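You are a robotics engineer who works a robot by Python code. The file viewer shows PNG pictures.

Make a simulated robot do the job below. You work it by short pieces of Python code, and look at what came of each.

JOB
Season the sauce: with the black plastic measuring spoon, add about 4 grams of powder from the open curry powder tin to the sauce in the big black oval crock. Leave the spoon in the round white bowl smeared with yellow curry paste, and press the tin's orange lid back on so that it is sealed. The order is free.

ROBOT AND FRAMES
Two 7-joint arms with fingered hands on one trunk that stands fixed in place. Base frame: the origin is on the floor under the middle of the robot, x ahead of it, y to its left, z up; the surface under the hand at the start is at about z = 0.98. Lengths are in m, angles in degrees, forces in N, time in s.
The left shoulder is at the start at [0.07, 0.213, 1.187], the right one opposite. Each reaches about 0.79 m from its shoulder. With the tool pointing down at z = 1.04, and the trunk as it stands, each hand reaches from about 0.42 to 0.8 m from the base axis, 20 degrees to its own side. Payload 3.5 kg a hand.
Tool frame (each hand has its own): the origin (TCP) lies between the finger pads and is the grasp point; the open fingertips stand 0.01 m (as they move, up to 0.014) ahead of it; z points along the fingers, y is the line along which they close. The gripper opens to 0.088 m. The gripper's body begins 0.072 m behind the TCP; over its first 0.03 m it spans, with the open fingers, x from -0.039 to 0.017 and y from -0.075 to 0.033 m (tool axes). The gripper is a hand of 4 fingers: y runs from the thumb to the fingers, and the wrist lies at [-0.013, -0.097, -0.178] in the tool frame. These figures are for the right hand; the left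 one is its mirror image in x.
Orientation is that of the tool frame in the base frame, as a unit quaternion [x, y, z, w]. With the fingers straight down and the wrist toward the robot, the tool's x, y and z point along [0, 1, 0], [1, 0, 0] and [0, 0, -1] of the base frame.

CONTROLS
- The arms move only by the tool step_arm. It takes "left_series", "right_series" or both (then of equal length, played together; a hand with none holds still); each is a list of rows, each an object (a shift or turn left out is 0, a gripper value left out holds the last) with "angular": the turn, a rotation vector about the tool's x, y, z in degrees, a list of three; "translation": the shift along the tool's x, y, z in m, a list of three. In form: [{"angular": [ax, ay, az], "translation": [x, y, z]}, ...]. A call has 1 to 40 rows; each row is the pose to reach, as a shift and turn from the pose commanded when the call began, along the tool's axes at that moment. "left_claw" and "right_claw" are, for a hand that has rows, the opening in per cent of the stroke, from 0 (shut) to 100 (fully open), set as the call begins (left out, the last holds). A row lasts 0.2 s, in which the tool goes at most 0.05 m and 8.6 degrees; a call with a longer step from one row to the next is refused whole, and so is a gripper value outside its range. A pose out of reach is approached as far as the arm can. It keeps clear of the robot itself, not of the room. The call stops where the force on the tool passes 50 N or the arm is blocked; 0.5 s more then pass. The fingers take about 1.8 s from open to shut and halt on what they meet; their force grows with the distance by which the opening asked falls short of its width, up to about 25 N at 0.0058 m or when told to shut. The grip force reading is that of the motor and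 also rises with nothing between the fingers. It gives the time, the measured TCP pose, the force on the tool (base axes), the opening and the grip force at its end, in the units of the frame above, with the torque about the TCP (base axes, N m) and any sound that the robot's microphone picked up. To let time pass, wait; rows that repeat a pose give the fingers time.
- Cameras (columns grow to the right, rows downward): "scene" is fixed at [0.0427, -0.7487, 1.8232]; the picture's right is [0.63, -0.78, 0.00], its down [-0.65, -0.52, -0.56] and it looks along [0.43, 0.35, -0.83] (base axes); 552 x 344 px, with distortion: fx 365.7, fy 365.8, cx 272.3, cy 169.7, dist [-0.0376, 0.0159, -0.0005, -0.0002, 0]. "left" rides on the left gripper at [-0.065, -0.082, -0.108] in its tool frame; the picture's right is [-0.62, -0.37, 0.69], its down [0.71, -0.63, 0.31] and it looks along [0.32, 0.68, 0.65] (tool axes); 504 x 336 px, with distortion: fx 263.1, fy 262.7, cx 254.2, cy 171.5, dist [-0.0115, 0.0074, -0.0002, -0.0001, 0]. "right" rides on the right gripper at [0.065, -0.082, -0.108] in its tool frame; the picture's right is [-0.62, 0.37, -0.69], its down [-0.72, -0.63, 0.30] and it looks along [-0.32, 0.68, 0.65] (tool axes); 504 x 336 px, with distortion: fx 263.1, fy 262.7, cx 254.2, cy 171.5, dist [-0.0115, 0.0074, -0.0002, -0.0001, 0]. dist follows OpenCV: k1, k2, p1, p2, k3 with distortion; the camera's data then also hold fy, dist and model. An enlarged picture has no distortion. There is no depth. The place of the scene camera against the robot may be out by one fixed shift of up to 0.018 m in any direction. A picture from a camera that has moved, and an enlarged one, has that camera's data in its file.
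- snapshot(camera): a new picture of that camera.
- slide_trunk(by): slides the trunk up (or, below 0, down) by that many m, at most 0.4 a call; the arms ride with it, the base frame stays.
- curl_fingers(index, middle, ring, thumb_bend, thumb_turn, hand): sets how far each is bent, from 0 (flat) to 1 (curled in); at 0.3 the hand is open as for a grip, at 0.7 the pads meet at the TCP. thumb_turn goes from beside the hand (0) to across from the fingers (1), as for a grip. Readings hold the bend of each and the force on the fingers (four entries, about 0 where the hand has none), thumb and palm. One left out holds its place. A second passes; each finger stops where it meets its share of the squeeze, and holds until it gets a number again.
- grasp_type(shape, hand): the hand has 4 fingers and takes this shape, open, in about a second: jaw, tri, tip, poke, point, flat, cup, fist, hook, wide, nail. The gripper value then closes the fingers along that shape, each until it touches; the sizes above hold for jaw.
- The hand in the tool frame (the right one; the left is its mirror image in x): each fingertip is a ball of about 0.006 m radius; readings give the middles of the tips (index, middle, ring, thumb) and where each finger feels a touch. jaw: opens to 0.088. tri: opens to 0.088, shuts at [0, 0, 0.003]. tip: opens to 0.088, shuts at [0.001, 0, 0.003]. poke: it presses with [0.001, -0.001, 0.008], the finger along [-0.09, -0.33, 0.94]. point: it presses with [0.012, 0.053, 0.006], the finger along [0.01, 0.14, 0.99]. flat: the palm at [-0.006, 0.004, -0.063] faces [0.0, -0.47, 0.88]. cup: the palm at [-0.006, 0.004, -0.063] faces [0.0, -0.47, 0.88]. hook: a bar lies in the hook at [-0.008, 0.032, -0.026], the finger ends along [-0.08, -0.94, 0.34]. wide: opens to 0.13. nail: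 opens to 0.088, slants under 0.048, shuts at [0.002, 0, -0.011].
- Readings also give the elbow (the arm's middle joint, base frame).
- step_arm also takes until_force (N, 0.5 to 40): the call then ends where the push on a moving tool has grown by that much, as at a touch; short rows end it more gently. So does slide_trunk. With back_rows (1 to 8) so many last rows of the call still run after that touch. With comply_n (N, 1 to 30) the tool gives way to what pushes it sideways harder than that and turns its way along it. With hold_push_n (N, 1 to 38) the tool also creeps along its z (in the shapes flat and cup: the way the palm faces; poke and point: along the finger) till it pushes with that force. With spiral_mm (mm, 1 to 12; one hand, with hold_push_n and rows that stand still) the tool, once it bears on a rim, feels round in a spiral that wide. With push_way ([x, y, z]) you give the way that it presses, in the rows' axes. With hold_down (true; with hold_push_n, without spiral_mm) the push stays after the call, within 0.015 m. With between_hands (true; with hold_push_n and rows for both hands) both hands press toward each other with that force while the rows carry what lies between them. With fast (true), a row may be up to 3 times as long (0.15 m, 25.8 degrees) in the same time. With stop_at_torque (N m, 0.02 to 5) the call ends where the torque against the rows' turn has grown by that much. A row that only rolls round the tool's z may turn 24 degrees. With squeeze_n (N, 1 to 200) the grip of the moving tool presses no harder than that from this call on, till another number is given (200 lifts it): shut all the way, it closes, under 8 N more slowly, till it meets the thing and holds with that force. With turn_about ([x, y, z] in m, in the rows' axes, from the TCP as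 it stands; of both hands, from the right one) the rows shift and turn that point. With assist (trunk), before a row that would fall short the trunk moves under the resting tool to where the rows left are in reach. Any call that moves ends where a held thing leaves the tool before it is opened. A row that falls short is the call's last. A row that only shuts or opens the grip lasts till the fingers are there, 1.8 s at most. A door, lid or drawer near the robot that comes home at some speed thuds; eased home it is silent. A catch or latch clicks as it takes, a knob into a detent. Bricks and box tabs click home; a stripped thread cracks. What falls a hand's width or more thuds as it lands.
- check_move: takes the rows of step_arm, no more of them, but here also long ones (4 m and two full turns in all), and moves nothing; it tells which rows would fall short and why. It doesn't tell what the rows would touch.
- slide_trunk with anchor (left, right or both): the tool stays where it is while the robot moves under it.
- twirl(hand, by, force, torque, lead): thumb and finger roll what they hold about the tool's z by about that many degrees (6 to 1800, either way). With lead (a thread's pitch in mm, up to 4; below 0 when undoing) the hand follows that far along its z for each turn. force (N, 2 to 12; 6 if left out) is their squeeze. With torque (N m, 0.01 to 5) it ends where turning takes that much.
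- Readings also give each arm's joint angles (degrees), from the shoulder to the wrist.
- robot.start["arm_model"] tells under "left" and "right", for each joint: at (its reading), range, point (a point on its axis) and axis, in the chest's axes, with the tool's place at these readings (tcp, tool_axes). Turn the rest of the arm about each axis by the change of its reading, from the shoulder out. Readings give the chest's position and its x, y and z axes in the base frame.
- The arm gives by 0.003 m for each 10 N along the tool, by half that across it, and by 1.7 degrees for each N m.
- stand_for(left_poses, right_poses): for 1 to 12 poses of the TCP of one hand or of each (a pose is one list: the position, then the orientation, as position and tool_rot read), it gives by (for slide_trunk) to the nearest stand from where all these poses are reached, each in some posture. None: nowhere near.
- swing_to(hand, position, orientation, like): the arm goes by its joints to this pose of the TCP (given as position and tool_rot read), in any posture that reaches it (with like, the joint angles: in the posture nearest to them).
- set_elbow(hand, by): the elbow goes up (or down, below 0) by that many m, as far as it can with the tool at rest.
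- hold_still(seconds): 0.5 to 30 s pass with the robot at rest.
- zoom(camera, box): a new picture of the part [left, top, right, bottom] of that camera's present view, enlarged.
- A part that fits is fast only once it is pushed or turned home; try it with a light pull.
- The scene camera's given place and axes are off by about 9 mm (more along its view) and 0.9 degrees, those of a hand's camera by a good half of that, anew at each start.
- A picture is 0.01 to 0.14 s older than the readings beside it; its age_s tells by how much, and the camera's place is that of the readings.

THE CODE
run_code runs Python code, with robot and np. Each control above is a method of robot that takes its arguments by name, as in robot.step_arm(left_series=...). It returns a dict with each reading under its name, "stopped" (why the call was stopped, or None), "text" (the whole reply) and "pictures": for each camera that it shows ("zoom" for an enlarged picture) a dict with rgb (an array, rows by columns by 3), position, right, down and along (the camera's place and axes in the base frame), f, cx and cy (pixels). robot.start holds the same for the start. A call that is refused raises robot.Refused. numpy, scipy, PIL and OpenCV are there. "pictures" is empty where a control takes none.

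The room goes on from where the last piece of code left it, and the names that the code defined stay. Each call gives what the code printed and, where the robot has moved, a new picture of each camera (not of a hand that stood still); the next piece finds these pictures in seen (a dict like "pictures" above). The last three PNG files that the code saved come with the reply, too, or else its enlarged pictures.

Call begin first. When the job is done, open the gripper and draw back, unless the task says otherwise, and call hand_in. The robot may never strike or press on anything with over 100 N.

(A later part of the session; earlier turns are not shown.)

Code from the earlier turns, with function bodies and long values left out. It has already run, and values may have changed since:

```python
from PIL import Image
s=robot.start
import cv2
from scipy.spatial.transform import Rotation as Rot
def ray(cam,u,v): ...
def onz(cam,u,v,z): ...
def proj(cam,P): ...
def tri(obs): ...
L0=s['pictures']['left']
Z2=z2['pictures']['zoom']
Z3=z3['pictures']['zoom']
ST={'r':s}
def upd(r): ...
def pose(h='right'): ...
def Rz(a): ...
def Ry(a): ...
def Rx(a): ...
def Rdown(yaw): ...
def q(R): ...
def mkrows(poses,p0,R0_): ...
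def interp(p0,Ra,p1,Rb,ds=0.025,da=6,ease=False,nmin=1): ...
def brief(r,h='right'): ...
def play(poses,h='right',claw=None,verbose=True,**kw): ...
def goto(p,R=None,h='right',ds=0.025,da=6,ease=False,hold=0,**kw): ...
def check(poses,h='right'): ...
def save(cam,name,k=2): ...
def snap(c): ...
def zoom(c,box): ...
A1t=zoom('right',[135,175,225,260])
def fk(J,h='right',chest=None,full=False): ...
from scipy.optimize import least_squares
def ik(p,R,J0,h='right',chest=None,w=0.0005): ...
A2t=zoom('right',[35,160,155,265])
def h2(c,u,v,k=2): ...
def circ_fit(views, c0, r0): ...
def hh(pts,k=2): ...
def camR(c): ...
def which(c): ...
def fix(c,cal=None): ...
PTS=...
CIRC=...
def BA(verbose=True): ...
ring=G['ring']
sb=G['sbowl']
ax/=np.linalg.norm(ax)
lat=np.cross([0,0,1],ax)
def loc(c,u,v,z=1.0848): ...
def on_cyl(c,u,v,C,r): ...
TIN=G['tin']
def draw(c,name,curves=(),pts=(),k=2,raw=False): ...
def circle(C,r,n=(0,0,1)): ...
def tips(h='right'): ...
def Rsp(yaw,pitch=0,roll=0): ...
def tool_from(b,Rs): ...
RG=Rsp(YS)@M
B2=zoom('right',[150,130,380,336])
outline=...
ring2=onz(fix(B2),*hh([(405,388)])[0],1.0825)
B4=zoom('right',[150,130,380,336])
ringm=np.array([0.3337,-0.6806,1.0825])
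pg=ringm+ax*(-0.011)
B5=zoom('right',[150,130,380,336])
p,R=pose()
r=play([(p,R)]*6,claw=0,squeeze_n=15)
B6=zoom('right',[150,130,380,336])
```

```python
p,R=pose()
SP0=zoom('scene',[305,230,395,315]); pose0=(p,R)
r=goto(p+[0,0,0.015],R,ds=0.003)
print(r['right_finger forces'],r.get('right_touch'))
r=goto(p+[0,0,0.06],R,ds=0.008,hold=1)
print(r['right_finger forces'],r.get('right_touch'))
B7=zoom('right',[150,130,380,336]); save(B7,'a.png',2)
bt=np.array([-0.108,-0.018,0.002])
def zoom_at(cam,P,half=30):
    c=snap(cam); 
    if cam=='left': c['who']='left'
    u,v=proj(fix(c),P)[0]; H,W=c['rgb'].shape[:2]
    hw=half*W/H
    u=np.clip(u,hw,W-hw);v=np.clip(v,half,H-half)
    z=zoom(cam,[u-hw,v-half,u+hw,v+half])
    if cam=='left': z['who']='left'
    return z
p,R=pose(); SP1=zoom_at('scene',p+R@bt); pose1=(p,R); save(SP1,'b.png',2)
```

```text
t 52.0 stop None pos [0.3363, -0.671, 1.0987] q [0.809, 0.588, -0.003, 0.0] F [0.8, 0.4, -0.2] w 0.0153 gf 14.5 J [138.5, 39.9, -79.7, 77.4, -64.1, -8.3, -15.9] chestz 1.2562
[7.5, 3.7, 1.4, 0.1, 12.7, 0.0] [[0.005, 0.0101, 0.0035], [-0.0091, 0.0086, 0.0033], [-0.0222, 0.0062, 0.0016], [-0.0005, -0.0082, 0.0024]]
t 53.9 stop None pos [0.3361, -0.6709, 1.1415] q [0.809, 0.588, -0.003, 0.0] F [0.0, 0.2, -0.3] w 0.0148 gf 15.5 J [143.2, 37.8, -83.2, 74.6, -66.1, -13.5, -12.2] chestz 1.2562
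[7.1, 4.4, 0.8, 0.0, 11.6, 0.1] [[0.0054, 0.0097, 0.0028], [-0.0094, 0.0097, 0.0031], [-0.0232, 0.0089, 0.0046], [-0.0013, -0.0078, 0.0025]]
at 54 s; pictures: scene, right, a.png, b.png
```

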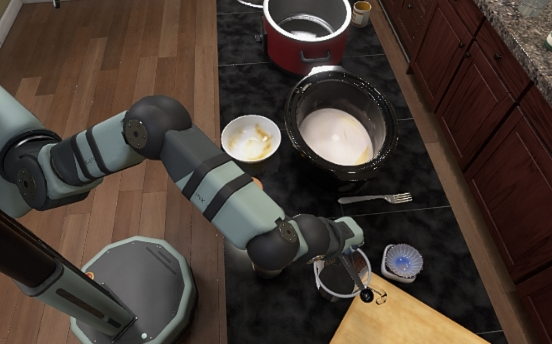

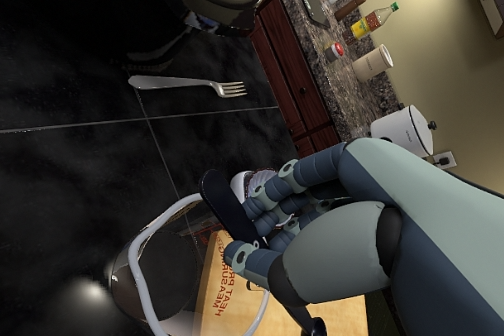

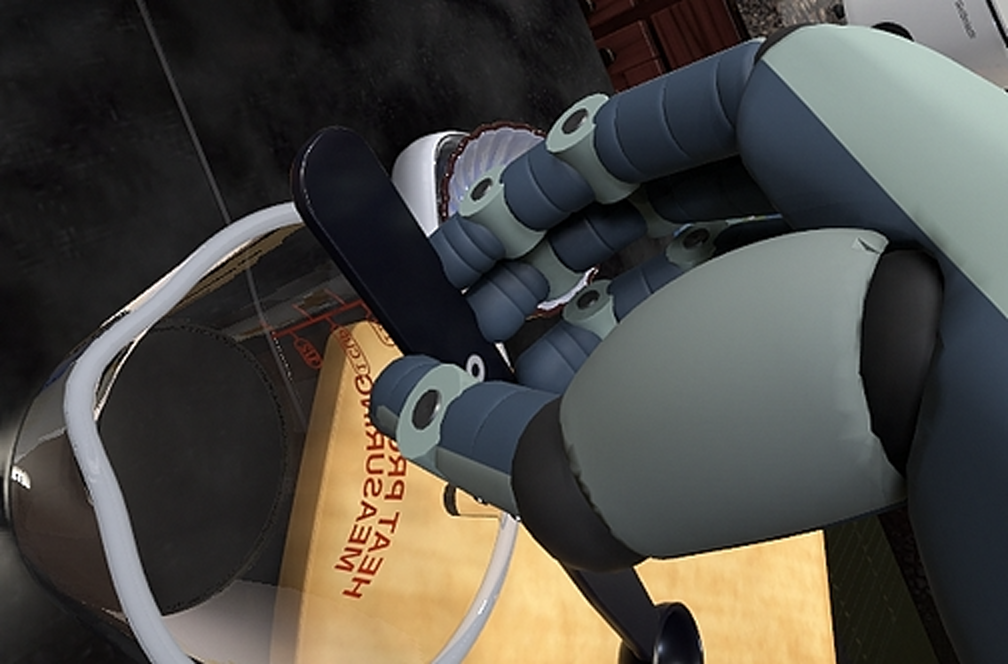

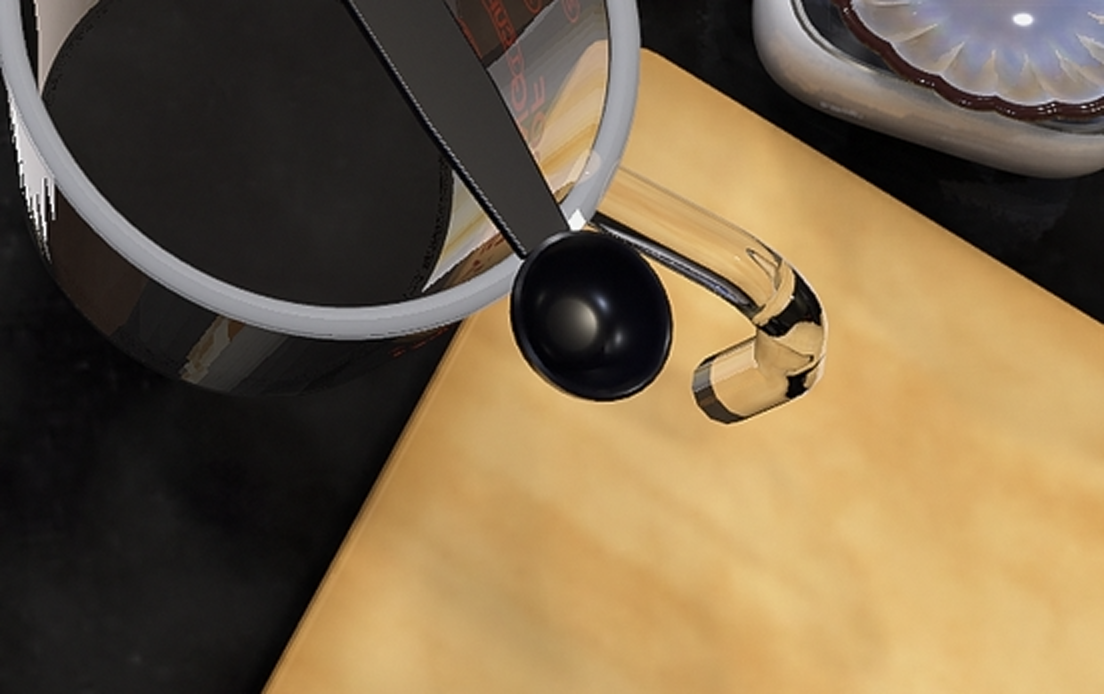

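```python
r=upd(robot.hold_still(seconds=5)); brief(r)
print(r['right_finger forces'],r.get('right_touch'),r['right_fingertips'])
B8=zoom('right',[150,130,380,336]); save(B8,'a.png',2)
p,R=pose(); SP2=zoom_at('scene',p+R@bt); save(SP2,'b.png',2)
```

```text
t 58.9 stop None pos [0.3361, -0.6707, 1.1415] q [0.809, 0.588, -0.003, 0.0] F [-0.1, -0.6, -0.2] w 0.0142 gf 14.9 J [143.2, 37.8, -83.2, 74.6, -66.1, -13.5, -12.2] chestz 1.2562
[7.4, 4.0, 1.1, 0.0, 12.2, 0.0] [[0.0066, 0.0099, 0.0032], [-0.009, 0.0079, 0.003], [-0.0225, 0.0072, 0.0045], [-0.0008, -0.0086, 0.0013]] [[0.005, 0.0128, 0.0027], [-0.0093, 0.0123, 0.0028], [-0.0233, 0.0094, -0.0001], [0.0001, -0.0121, 0.0014]]
at 59 s; pictures: scene, a.png, b.png
```

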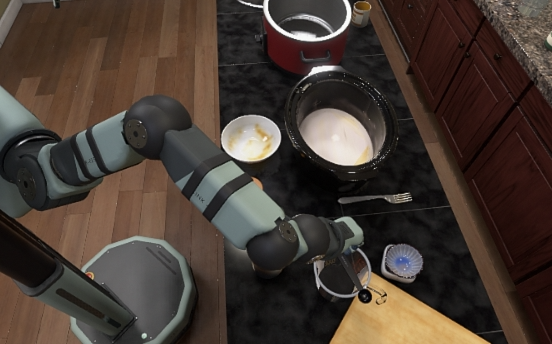

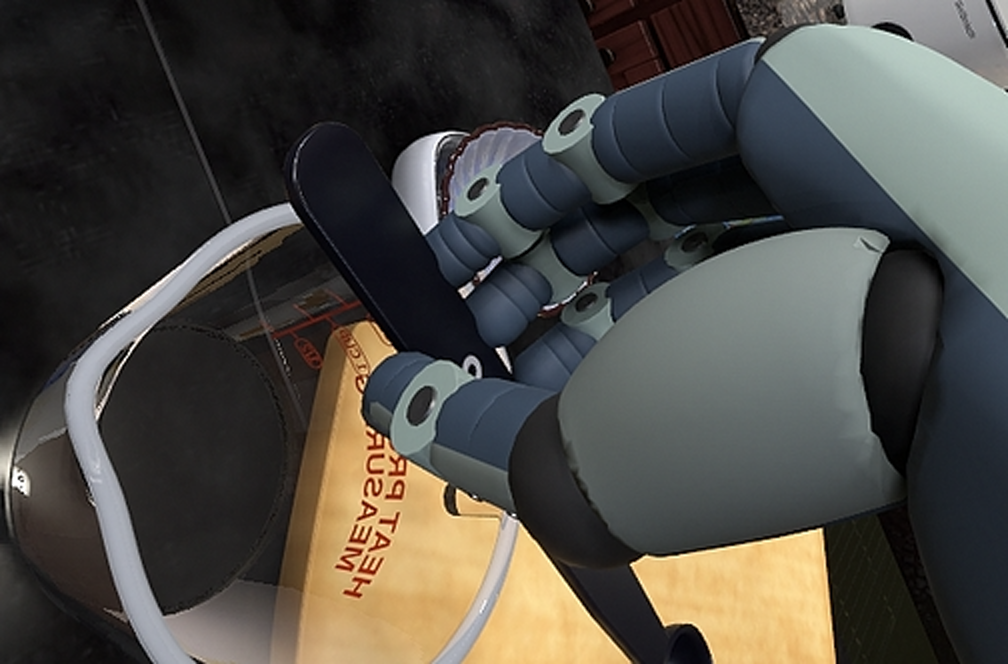

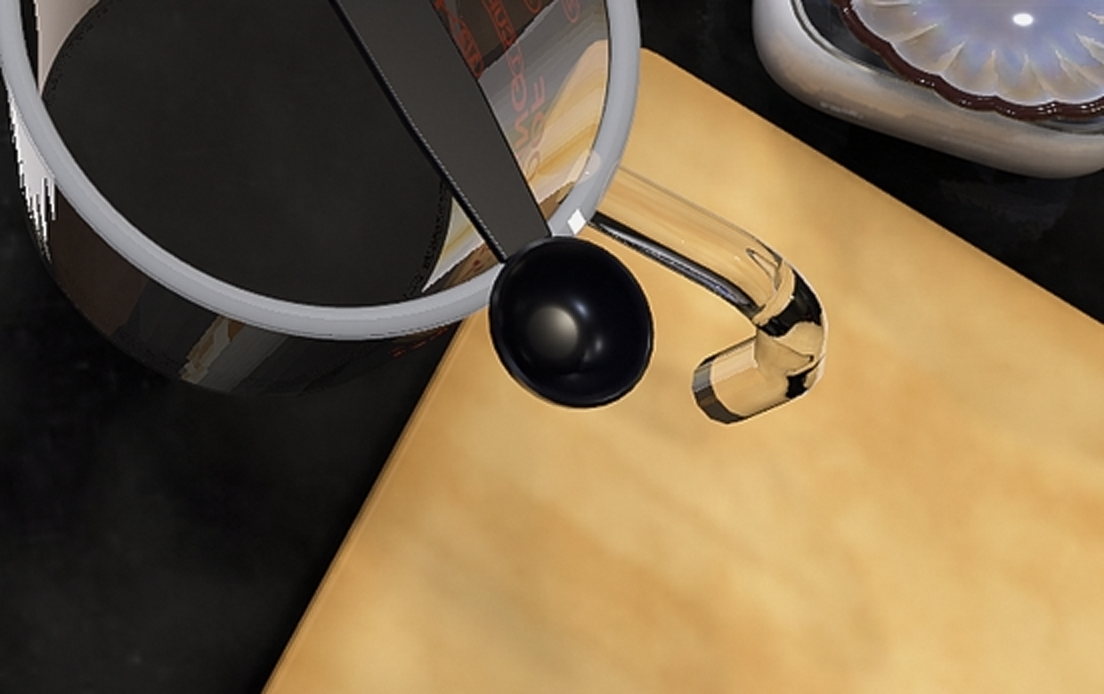

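```python
ims=[]
for i in range(4):
    r=upd(robot.hold_still(seconds=4))
    print(r['right_finger forces'],r['right_width'],r['right_fingertips'])
    p,R=pose(); c=zoom_at('scene',pose1[0]+pose1[1]@bt); ims.append(c['rgb'])
Image.fromarray(np.vstack([np.hstack(ims[:2]),np.hstack(ims[2:])])).save('b.png')
B9=zoom('right',[150,130,380,336]); save(B9,'a.png',2)
```

```text
[7.6, 4.2, 1.4, 0.0, 12.4, 0.0] 0.0147 [[0.005, 0.0128, 0.0027], [-0.0105, 0.0136, 0.0033], [-0.0243, 0.0083, -0.0006], [0.0001, -0.0121, 0.0014]]
[7.9, 3.3, 1.6, 0.1, 12.2, 0.1] 0.0146 [[0.0067, 0.0127, 0.0034], [-0.0103, 0.0118, 0.0028], [-0.0232, 0.0078, -0.0006], [0.0001, -0.0121, 0.0014]]
[7.7, 3.4, 1.8, 0.1, 12.6, 0.0] 0.0142 [[0.0067, 0.0127, 0.0034], [-0.0084, 0.0124, 0.0033], [-0.0232, 0.0067, -0.0005], [0.0014, -0.0115, 0.0018]]
[7.3, 3.9, 1.3, 0.0, 12.2, 0.1] 0.0142 [[0.005, 0.014, 0.0034], [-0.0084, 0.0124, 0.0033], [-0.023, 0.0079, -0.0007], [0.0014, -0.0115, 0.0018]]
at 75 s; pictures: scene, b.png, a.png
```

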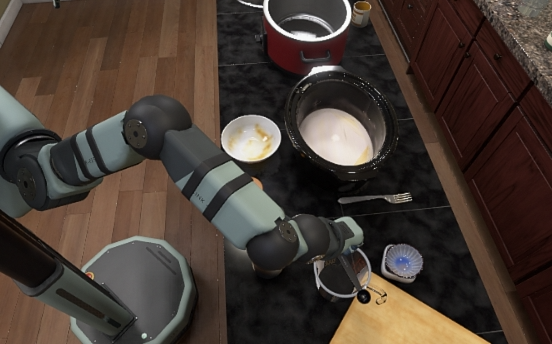

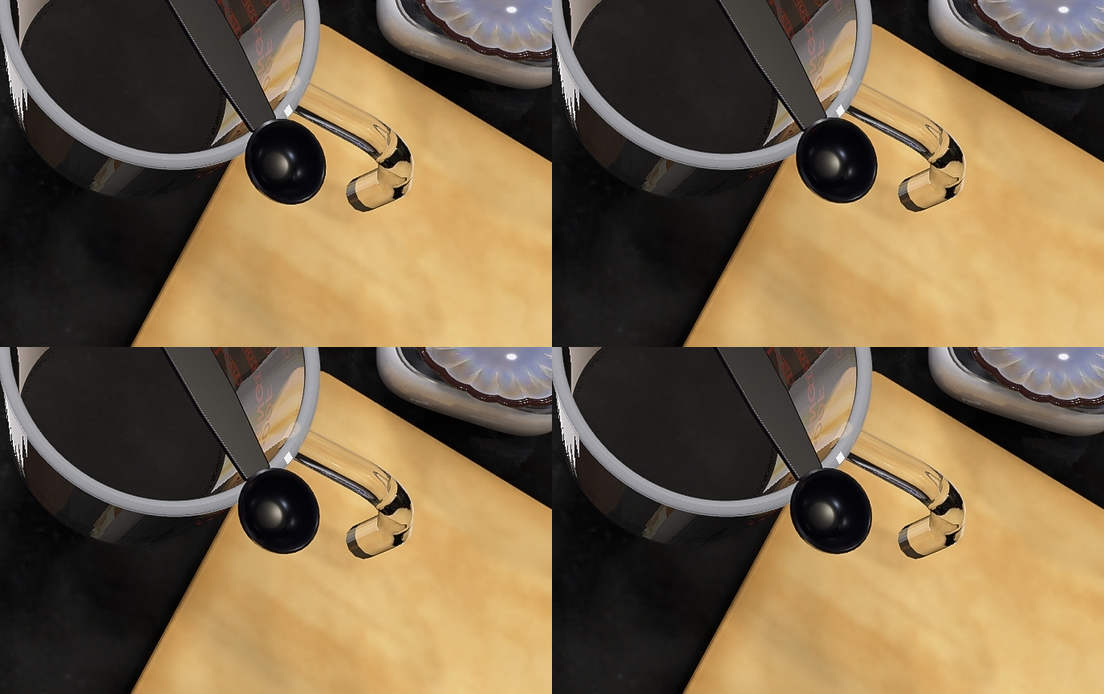

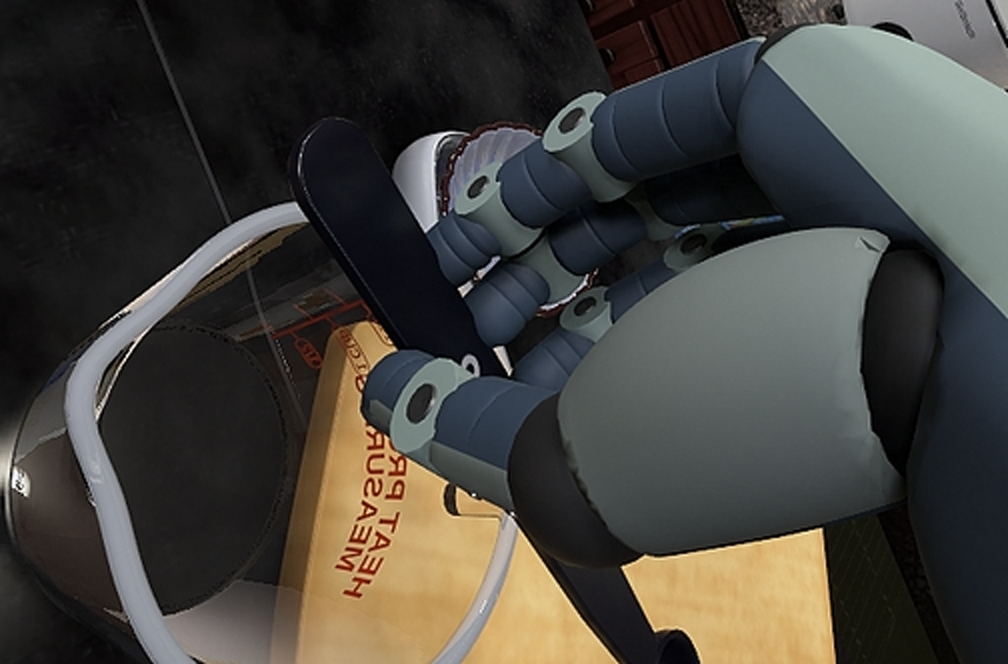

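```python
outer=[(222,140),(232,95),(262,58),(300,36),(340,40),(400,70),(440,112),(461,165),(452,212),(415,252),(412,270),(338,276),(325,260),(270,225),(232,180)]
inner=[(246,140),(256,100),(285,70),(325,63),(370,80),(410,115),(433,165),(425,210),(395,236),(355,243),(305,228),(262,188)]
print(np.array([onz(fix(Z3),u,v,1.12)[:2] for u,v in outer]).T)
inn=np.array([onz(fix(Z3),u,v,1.12)[:2] for u,v in inner]);print(inn.T,cv2.fitEllipse((inn*1000).astype(np.float32)))
CL=dict(pos=np.array([-0.065,-0.082,-0.108]))
pl,Rl=np.array(s['left_position']),Rot.from_quat(s['left_tool_rot']).as_matrix()
MCL=Rl.T@camR(L0); 
def left_view(campos,target,roll,uv=(370,140)):
    a=MCL@np.array([(uv[0]-254.2)/263,(uv[1]-171.5)/263,1]);a/=np.linalg.norm(a)
    b=np.array(target)-np.array(campos);b/=np.linalg.norm(b)
    up=np.array([0,0,-1.])
    R=Rot.align_vectors([b,[0,0,1.]],[a,up],weights=[1e4,1])[0].as_matrix()
    R=Rot.from_rotvec(b*np.radians(roll)).as_matrix()@R
    return np.array(campos)-R@CL['pos'],R
JL=ST['r']['left_joint angles']
for roll in (-90,-60,-30,0,30,60,90):
    p,R=left_view([0.48,-0.17,1.33],[0.48,-0.50,1.17],roll)
    Jx,e,a=ik(p,R,[110,0,60,60,40,-20,0],'left'); 
    print(roll,p,np.round(Jx),round(e,3),round(a,1),check([(p,R)],'left')[:120].replace('\n',' '))
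```

```text
[[ 0.5598  0.6294  0.7102  0.7789  0.807   0.8077  0.7731  0.7107  0.6403  0.5643  0.5413  0.4834  0.4919  0.4922  0.5172]
 [-0.3707 -0.3328 -0.3216 -0.3359 -0.3831 -0.4772 -0.5561 -0.6191 -0.645  -0.64   -0.6494 -0.5907 -0.5681 -0.4929 -0.419 ]]
[[ 0.5786  0.6418  0.7108  0.7557  0.7662  0.7443  0.6893  0.6231  0.5691  0.5323  0.514   0.5299]
 [-0.3936 -0.3622 -0.3589 -0.3925 -0.4564 -0.5292 -0.5928 -0.6193 -0.6114 -0.5815 -0.5262 -0.4539]] ((641.23779296875, -486.82366943359375), (220.60118103027344, 294.0137939453125), 139.4191131591797)
-90 [ 0.4862 -0.2593  1.2091] [103.  -1.  83.  67.  23. -23.   6.] 0.0 0.0 every row is in reach left fingertips at the last pose, as now bent (base frame): [[0.527, -0.284, 1.201], [0.526, -0.27
-60 [ 0.5203 -0.2647  1.2204] [106.  -9.  74.  51.  12. -34. -17.] 0.0 0.0 every row is in reach left fingertips at the last pose, as now bent (base frame): [[0.554, -0.298, 1.23], [0.561, -0.293
-30 [ 0.5436 -0.2768  1.2454] [107. -19.  66.  29.   1. -47. -35.] 0.0 0.0 every row is in reach left fingertips at the last pose, as now bent (base frame): [[0.562, -0.316, 1.268], [0.574, -0.31
0 [ 0.5498 -0.2924  1.2776] [110. -22.  69.  25.   1. -48. -62.] 0.007 1.8 left hand would fall short: row 1 (row 1: joint 2 at its end (1 is at the shoulder); short by 0.011 m and 2.0 degrees; n
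30 [ 0.5373 -0.3073  1.3082] [114. -22.  71.  28.   1. -48. -89.] 0.008 2.0 left hand would fall short: row 1 (row 1: the arm would meet the robot's body; short by 0.012 m and 2.0 degrees; no clea
60 [ 0.5095 -0.3174  1.3292] [ 118.  -22.   73.   33.    2.  -48. -115.] 0.001 0.2 left hand would fall short: row 1 (row 1: the arm would meet the robot's body; short by 0.004 m and 1.0 degrees; no clea
90 [ 0.4738 -0.3202  1.3348] [112. -22. 116.  36.  54. -28. 169.] 0.0 0.0 every row is in reach left fingertips at the last pose, as now bent (base frame): [[0.434, -0.342, 1.323], [0.434, -0.34
at 75 s; pictures: scene
```

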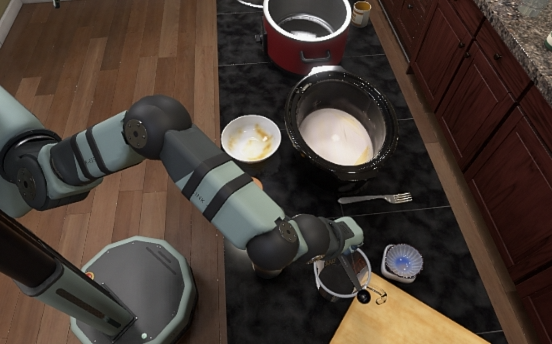

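```python
PLV,RLV=left_view([0.48,-0.10,1.32],[0.45,-0.52,1.10],-90)
print(PLV,check([(np.array([0.47,0.0,1.27]),Rdown(-30)),(PLV,RLV)],'left')[:200])
r=goto([0.47,0.0,1.27],Rdown(-30),h='left',ds=0.03)
r=goto(PLV,RLV,h='left',ds=0.03)
pT=np.array([TIN[0],TIN[1],1.14])-RG@bt
r=goto(pT,RG,ds=0.015,ease=True,hold=1)
print(r['right_finger forces'])
p,R=pose()
C1l=zoom_at('left',p+R@bt,30); save(C1l,'a.png',2)
C1s=zoom_at('scene',p+R@bt,30); save(C1s,'b.png',2)
C1r=zoom('right',[150,130,380,336]); save(C1r,'c.png',2)
poseC1=(p,R)
```

```text
[ 0.4801 -0.1858  1.1965] every row is in reach
left fingertips at the last pose, as now bent (base frame): [[0.519, -0.213, 1.187], [0.519, -0.207, 1.174], [0.52, -0.198, 1.163], [0.44, -0.159, 1.213]]
t 77.7 stop None pos [0.4687, 0.0022, 1.2702] q [0.866, 0.501, -0.002, 0.002] F [0.2, -1.0, 1.2] w 0.0877 gf 0.1 J [147.9, 19.2, 67.0, 102.8, 51.9, -20.9, -25.7] chestz 1.2577
t 81.3 stop None pos [0.4811, -0.1854, 1.1964] q [0.69, 0.47, -0.532, 0.143] F [0.9, -0.8, -0.4] w 0.0877 gf 0.1 J [102.7, 11.8, 83.0, 78.8, 24.9, -26.5, 0.6] chestz 1.2562
t 86.0 stop None pos [0.318, -0.4549, 1.1426] q [0.809, 0.588, 0.0, 0.0] F [-0.1, 0.9, 0.5] w 0.014 gf 15.6 J [143.8, 0.3, -86.5, 134.5, -67.3, -2.5, -32.0] chestz 1.2565
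[7.3, 5.1, 0.4, 0.0, 12.6, 0.0]
at 86 s; pictures: scene, right, left, a.png, b.png, c.png
```

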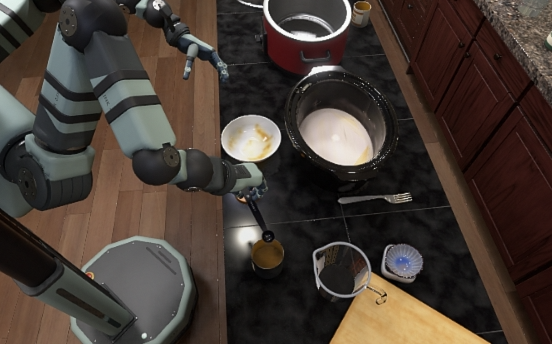

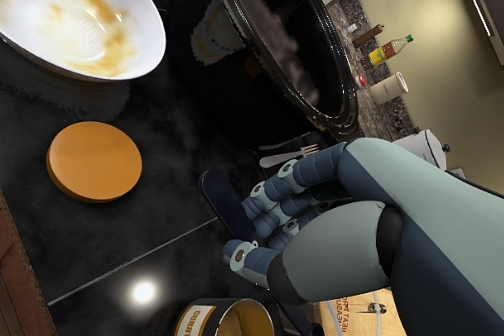

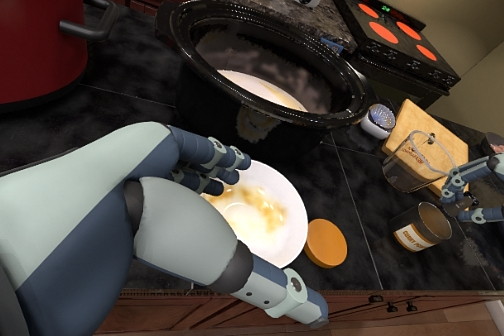

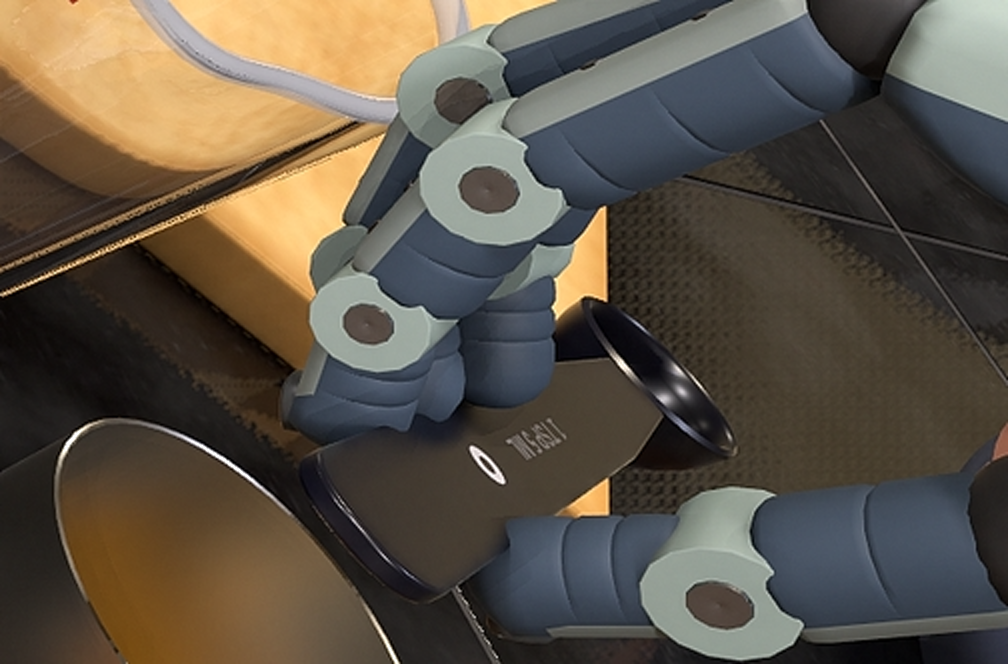

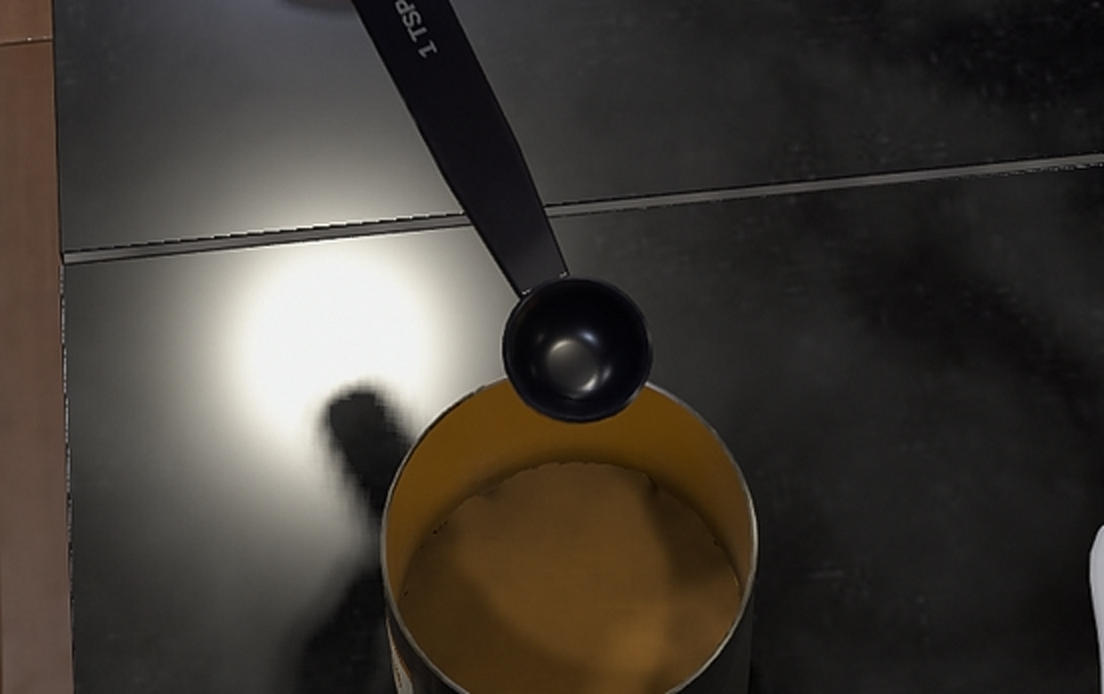

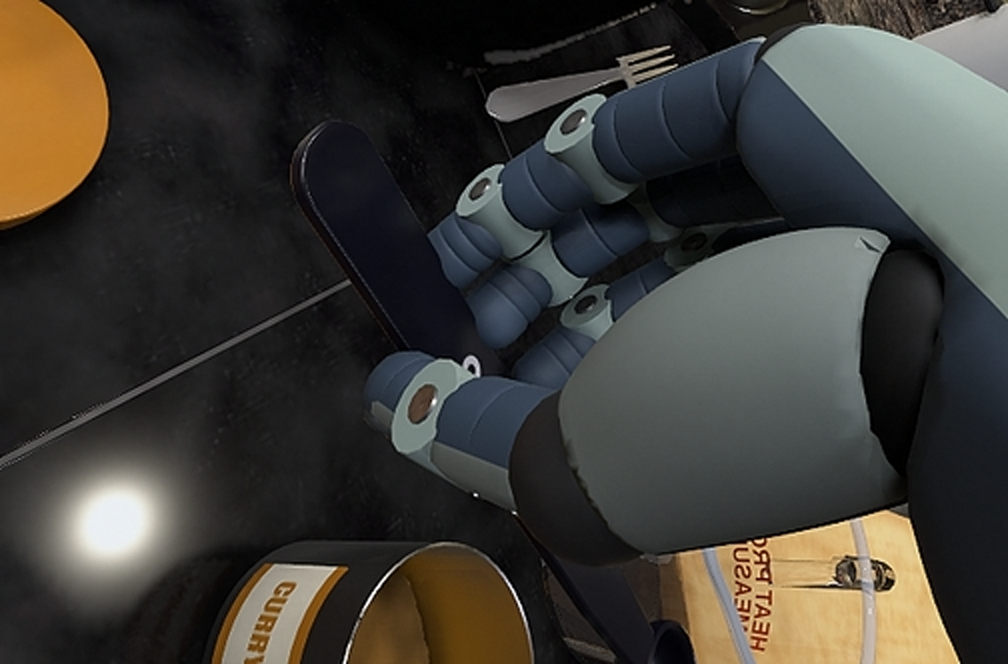

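```python
def lz(box):
    z=zoom('left',box); z['who']='left'; return z
D1=lz([380,185,470,265]); save(D1,'a.png',2)
D2=lz([285,205,385,280]); save(D2,'b.png',2)
D3=zoom('right',[30,105,160,215]); save(D3,'c.png',2)
```

```text
at 86 s; pictures: a.png, b.png, c.png
```

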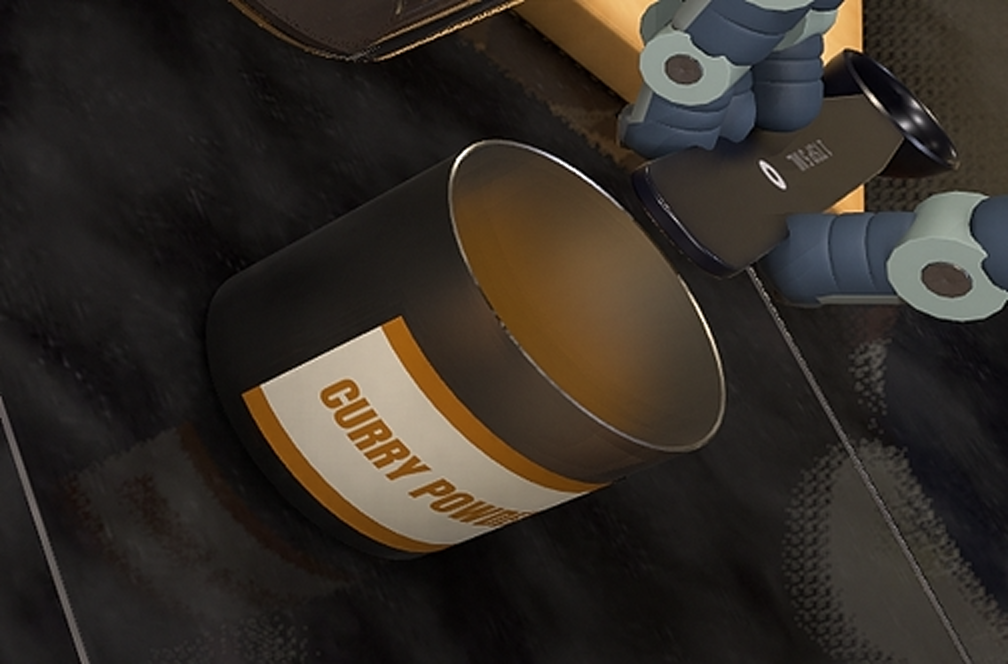

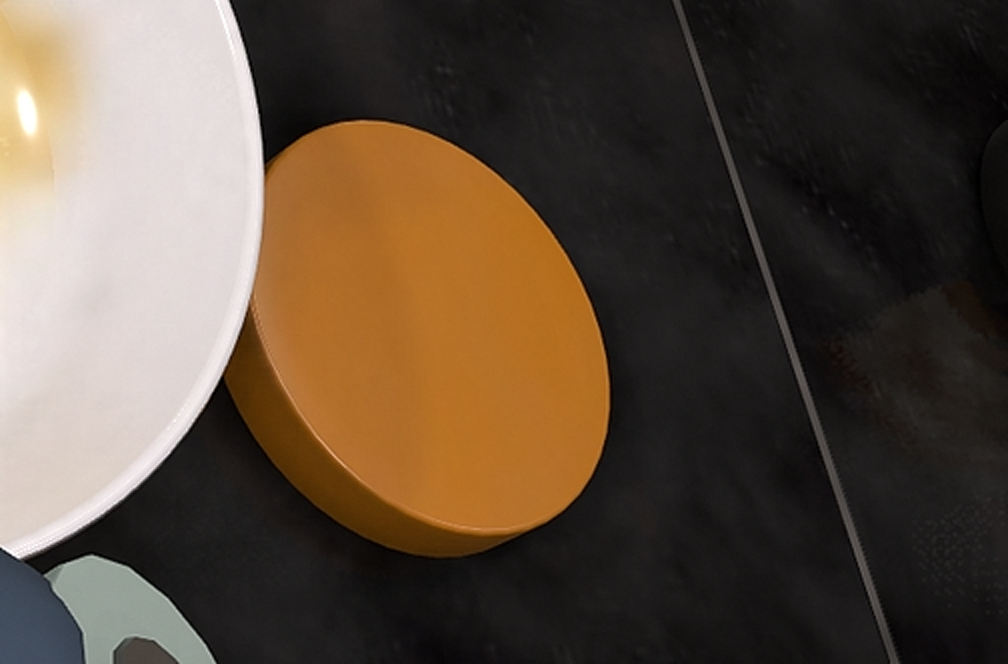

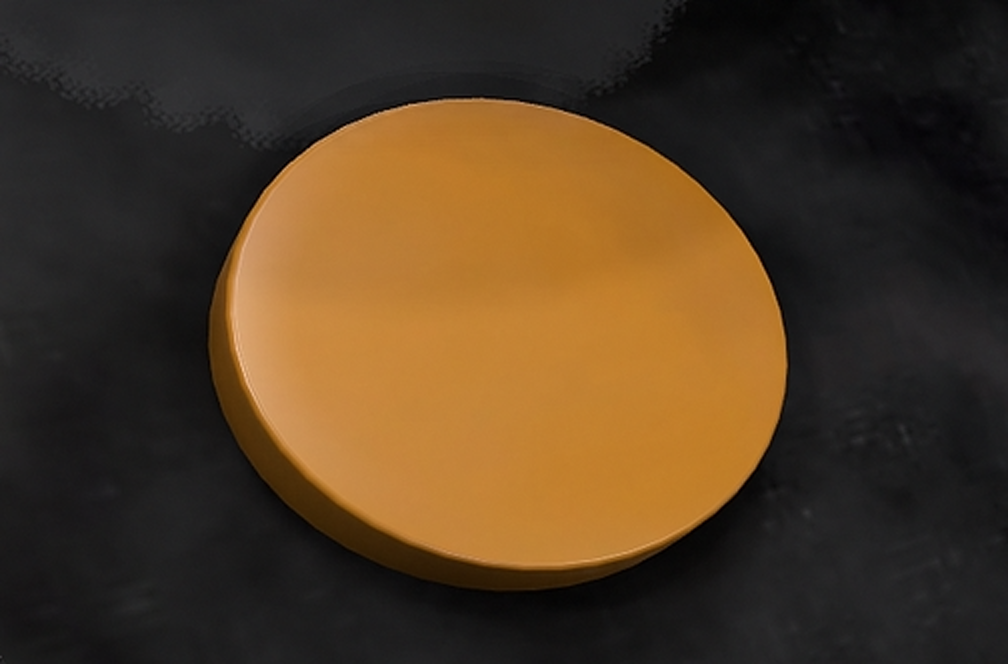

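```python
CIRC['tin'][0].append((D1,hh([(449,200),(465,150),(500,140),(570,165),(650,235),(708,320),(724,390),(705,442),(665,450),(590,417),(500,325),(465,260)])))
CIRC['tin'][0].append((C1s,hh([(383,548),(400,470),(460,403),(680,403),(740,470),(758,545),(740,635),(400,625),(450,684)])))
CIRC['lid']=([(D2,hh([(300,138),(365,120),(450,143),(540,217),(598,320),(608,410),(580,495),(500,534),(400,510),(310,435),(258,330)])),
 (D3,hh([(228,310),(255,210),(350,125),(475,98),(620,132),(740,230),(786,360),(750,470),(650,548),(520,568),(380,530),(270,435)])),
 (Z2,[(198,71),(234,41),(270,70),(235,102),(209,49),(260,49),(260,92),(209,93)])],[0.388,-0.388,0.998,0.038])
PTS.pop('lid',None);PTS.pop('bnear',None)
PTS['lab1']=[h2(D1,401,317),h2(A1t,351,231),h2(C1r,349,567)]
PTS['lab2']=[h2(D1,243,394),h2(A1t,240,283),h2(C1r,263,563)]
PTS['ring2']=[h2(C1l,488,464),h2(C1r,470,367)]
PTS['sb2']=[h2(C1l,659,377),h2(C1s,578,349)]
G=BA()
p,R=poseC1
print('ring in tool',R.T@(G['ring2']-p),'bowl in tool',R.T@(G['sb2']-p),np.linalg.norm(G['ring2']-G['sb2']))
```

```text
cost 10.472318125303651 186 max 1.1984572523730954
right [ 0.     -0.0059  0.003 ] [0.248  0.4767 0.0536]
scene [-0.0032  0.0003  0.0039] [ 0.1344  0.11   -0.4856]
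left [ 0.0029 -0.001   0.0004] [ 0.1994  0.0712 -0.065 ]
ring [ 0.3352 -0.6801  1.0846] [0.0004 0.0004 0.0003 0.0003 0.0001]
sbowl [ 0.3054 -0.7723  1.083 ] [0.0005 0.0008 0.0004 0.0003]
cross [ 0.4853 -0.6251  0.9837] [0.0008 0.0005 0.0009 0.0012]
edge [ 0.27   -0.4103  0.9803] [0.0006 0.0007 0.0001]
bfar [ 0.4254 -1.104   1.0026] [0. 0.]
lab1 [ 0.2922 -0.5275  1.0332] [0.0003 0.0005 0.0007]
lab2 [ 0.2924 -0.527   0.9899] [0.0001 0.0002 0.0002]
ring2 [ 0.3142 -0.4653  1.1411] [0. 0.]
sb2 [ 0.2754 -0.5508  1.1247] [0.0002 0.0002]
tin [ 0.2683 -0.5544  1.0512  0.0357]
lid [ 0.3883 -0.3888  0.9962  0.0381]
ring in tool [-0.011  -0.0004  0.0015] bowl in tool [-0.1043 -0.0109  0.0179] 0.09529635484415132
at 86 s; pictures: none, as the robot has not moved
```

```python
def fit_rim(views,c0,n0,r0=0.014,fixr=None):
    n0=np.array(n0,float);a=np.cross(n0,[1,.1,.05]);a/=np.linalg.norm(a);b=np.cross(n0,a)
    vs=[(fix(c),pts) for c,pts in views]
    def f(x):
        n=n0+a*x[3]+b*x[4];n/=np.linalg.norm(n);o=[]
        rr=fixr or x[5]
        t=np.linspace(0,2*np.pi,361);e1=np.cross(n,b);e1/=np.linalg.norm(e1);e2=np.cross(n,e1)
        C=x[:3]+rr*(np.outer(np.cos(t),e1)+np.outer(np.sin(t),e2))
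        for c,pts in vs:
            uv=proj(c,C).astype(np.float64)
            for P in pts:
                P=np.array(P);A=uv[:-1];B=uv[1:];s_=np.clip(((P-A)*(B-A)).sum(1)/((B-A)**2).sum(1),0,1)
                o.append(np.linalg.norm(A+(B-A)*s_[:,None]-P,axis=1).min())
        o.append((x[5]-r0)*100)
        return o
    o=least_squares(f,np.r_[c0,0,0,r0],x_scale=[.001]*3+[.05]*2+[.001]);x=o.x
    n=n0+a*x[3]+b*x[4];n/=np.linalg.norm(n)
    return x[:3],n,x[5],np.sqrt(np.mean(o.fun**2))
c,n,rr,e=fit_rim([(C1l,hh([(583,305),(592,297),(640,322),(690,374),(728,425),(736,452),(718,456),(665,417),(612,362)])),(C1s,hh([(504,345),(525,296),(577,277),(630,298),(652,350),(632,400),(580,421),(527,400)]))],G['sb2'],[0,0,1.])
p,R=poseC1
print(c,n,rr,e,'n tool',R.T@n)
dv=G['sb2']-G['ring2'];dv/=np.linalg.norm(dv);print('d tool',R.T@dv,'d.n',dv@n)
def set_inhand(c,dv,n,p,R):
    global BT,ST_
    d=dv/np.linalg.norm(dv);n=n-d*(n@d);n/=np.linalg.norm(n)
    BT=R.T@(c-p); ST_=R.T@np.array([d,np.cross(n,d),n]).T
set_inhand(c,dv,n,p,R);print(BT,ST_)
OUT=np.array([(-0.149,0,0),(-0.147,0.006,0),(-0.140,0.009,0),(-0.097,0.0082,0),(-0.040,0.007,0),(-0.014,0.005,0),(-0.014,-0.005,0),(-0.040,-0.007,0),(-0.097,-0.0082,0),(-0.140,-0.009,0),(-0.147,-0.006,0),(-0.149,0,0)])
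def spoon(p=None,R=None):
    if p is None: p,R=pose()
    return p+R@BT,R@ST_
def spoon_curves():
    b,Rs=spoon(); return [b+OUT@Rs.T,circle(b,0.0142,Rs[:,2])]
draw(C1l,'a.png',spoon_curves()+[circle(G['tin'],G['tin'][3])]);draw(C1s,'b.png',spoon_curves()+[circle(G['tin'],G['tin'][3])]);draw(C1r,'c.png',spoon_curves()+[circle(G['tin'],G['tin'][3])])
```

```text
[ 0.2755 -0.5507  1.1248] [-0.0264 -0.1382  0.9901] 0.01327172472661143 0.43879819993348546 n tool [-0.1396  0.0175 -0.9901]
d tool [-0.9789 -0.1097  0.1723] d.n -0.035907563480334456
[-0.1043 -0.0108  0.0178] [[-0.9789 -0.1057 -0.1748]
 [-0.1097  0.9939  0.0136]
 [ 0.1723  0.0325 -0.9845]]
at 86 s; pictures: a.png, b.png, c.png
```

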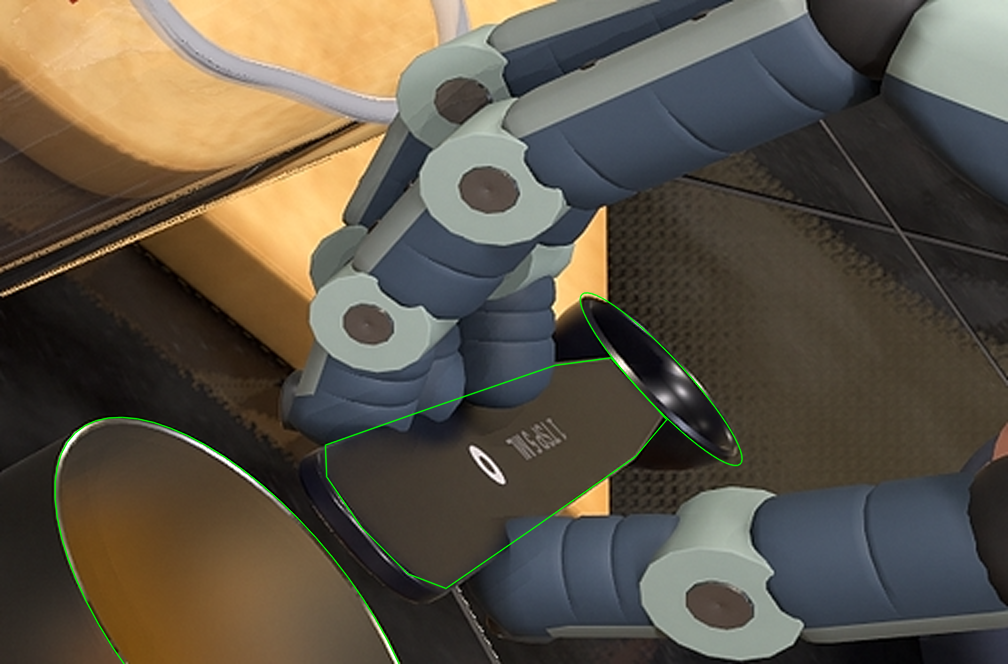

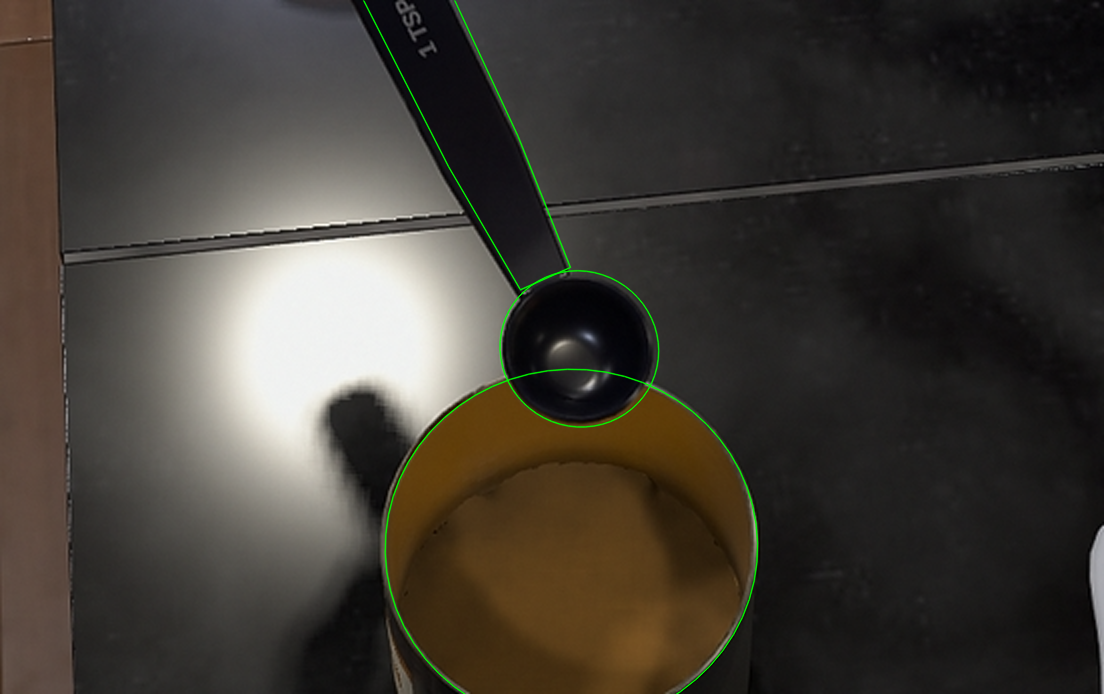

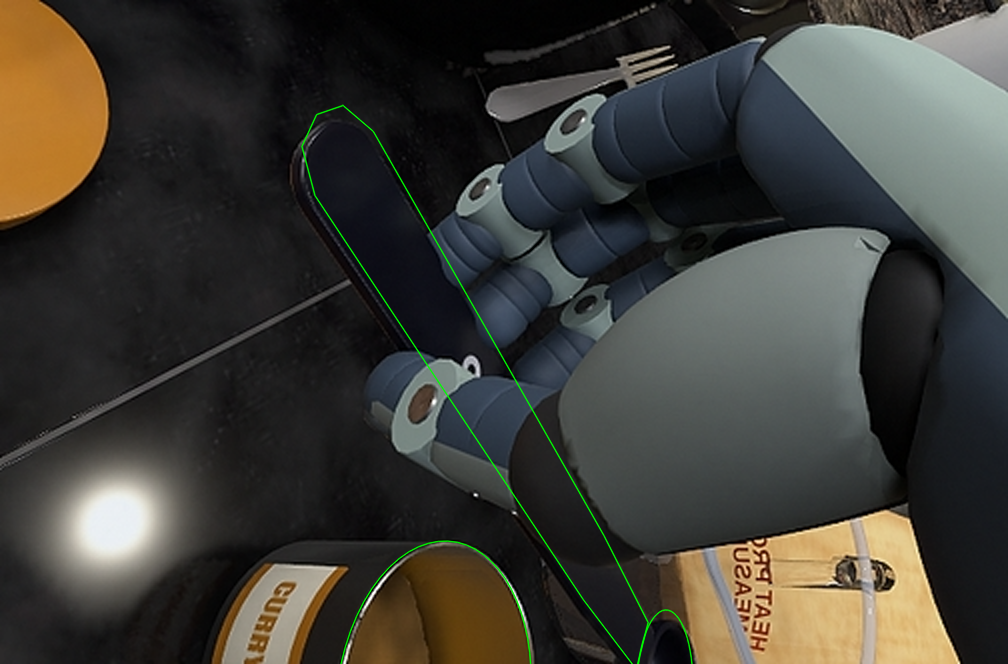

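```python
TIN=G['tin']
def on_cyl_near(c,u,v,C,r):
    o,d=ray(c,u,v); a=d[:2]@d[:2]; e=o[:2]-C[:2]; b=2*e@d[:2]; cc=e@e-r*r
    t=(-b-np.sqrt(max(b*b-4*a*cc,0)))/(2*a); return o+d*t
print('base',[on_cyl_near(fix(D1),u,v,TIN,0.036)[2].round(4) for u,v in hh([(212,365),(250,452),(320,528),(390,558)])])
print('powder',[on_cyl(fix(C1s),u,v,TIN,0.035)[2].round(4) for u,v in hh([(435,532),(480,492),(520,470),(570,462),(650,478),(715,540)])])
print('powder2',[on_cyl(fix(A2t),u,v,TIN,0.035)[2].round(4) for u,v in hh([(345,207),(400,183),(470,176),(590,200),(660,258),(690,350),(675,440),(620,512)])])
def tool_for(b,Rs):
    R=Rs@ST_.T; return np.array(b)-R@BT,R
def tinpose(u,z,th,yaw,v=0):
    e=Rz(yaw); return tool_for(np.r_[TIN[:2],0]+e[:,0]*u/1000+e[:,1]*v/1000+[0,0,1+z/1000],Rsp(yaw,th))
WP=[(-5,100,30),(-10,70,70),(-12,25,75),(-12,3,75),(0,1,63),(12,1,53),(22,1,47),(21,20,35),(19,40,19),(17,60,2),(10,90,0)]
for yaw in (-115,-125,-135,-145):
    print(yaw,check([tinpose(*w,yaw) for w in WP])[:330].replace('\n',' '))
    J=ST['r']['right_joint angles']
    for w in (WP[3],WP[6],WP[-1]):
        J,e,a=ik(*tinpose(*w,yaw),J); print('   ',np.round(J),round(e,3),round(a,1))
```

```text
base [np.float64(0.9842), np.float64(0.9837), np.float64(0.9831), np.float64(0.9832)]
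powder [np.float64(1.0026), np.float64(1.003), np.float64(1.0051), np.float64(1.0052), np.float64(1.006), np.float64(1.002)]
powder2 [np.float64(1.0031), np.float64(1.0055), np.float64(1.0034), np.float64(1.006), np.float64(1.0062), np.float64(1.0034), np.float64(1.0025), np.float64(0.9979)]
-115 right hand would fall short: row 2, 3, 4, 5 (row 2: joint 1, 5 at its end (1 is at the shoulder); short by 0.018 m and 13.0 degrees; another posture of the arm reaches the last pose; with assist the robot looks for a place from which the rows are in reach) right fingertips at the last pose, as now bent (base frame): [[0.322, -0.
    [169.  60. -86.  93. -83. -24.  -2.] 0.023 8.4
    [160.  48. -86. 106. -77. -17. -25.] 0.0 0.0
    [140.   3. -77. 140. -58.  15. -40.] 0.0 0.0
-125 right hand would fall short: row 2, 3, 4, 5 (row 2: joint 1, 5 at its end (1 is at the shoulder); short by 0.013 m and 8.0 degrees; another posture of the arm reaches the last pose; with assist the robot looks for a place from which the rows are in reach) right fingertips at the last pose, as now bent (base frame): [[0.337, -0.4
    [169.  58. -89. 100. -83. -15.  -4.] 0.017 6.7
    [159.  46. -86. 113. -75.  -8. -24.] 0.0 0.0
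    [135.  -3. -75. 138. -51.  18. -21.] 0.0 0.0
-135 right hand would fall short: row 2, 3, 4 (row 2: joint 1, 5 at its end (1 is at the shoulder); short by 0.007 m and 4.0 degrees; another posture of the arm reaches the last pose; with assist the robot looks for a place from which the rows are in reach) right fingertips at the last pose, as now bent (base frame): [[0.349, -0.492,
    [169.  56. -91. 107. -83.  -6.  -6.] 0.012 5.0
    [158.  43. -86. 119. -72.   2. -21.] 0.0 0.0
    [131.  -8. -72. 134. -44.  16.  -1.] 0.0 0.0
-145 right hand would fall short: row 3, 4 (row 3: joint 1, 5 at its end (1 is at the shoulder); short by 0.043 m and 5.0 degrees; another posture of the arm reaches the last pose; with assist the robot looks for a place from which the rows are in reach) right fingertips at the last pose, as now bent (base frame): [[0.359, -0.507, 1.
    [169.  55. -92. 114. -83.   3.  -8.] 0.008 3.6
    [157.  40. -84. 124. -69.  11. -17.] 0.0 0.0
    [128. -11. -70. 130. -36.  12.  16.] 0.0 0.0
at 86 s; pictures: scene
```

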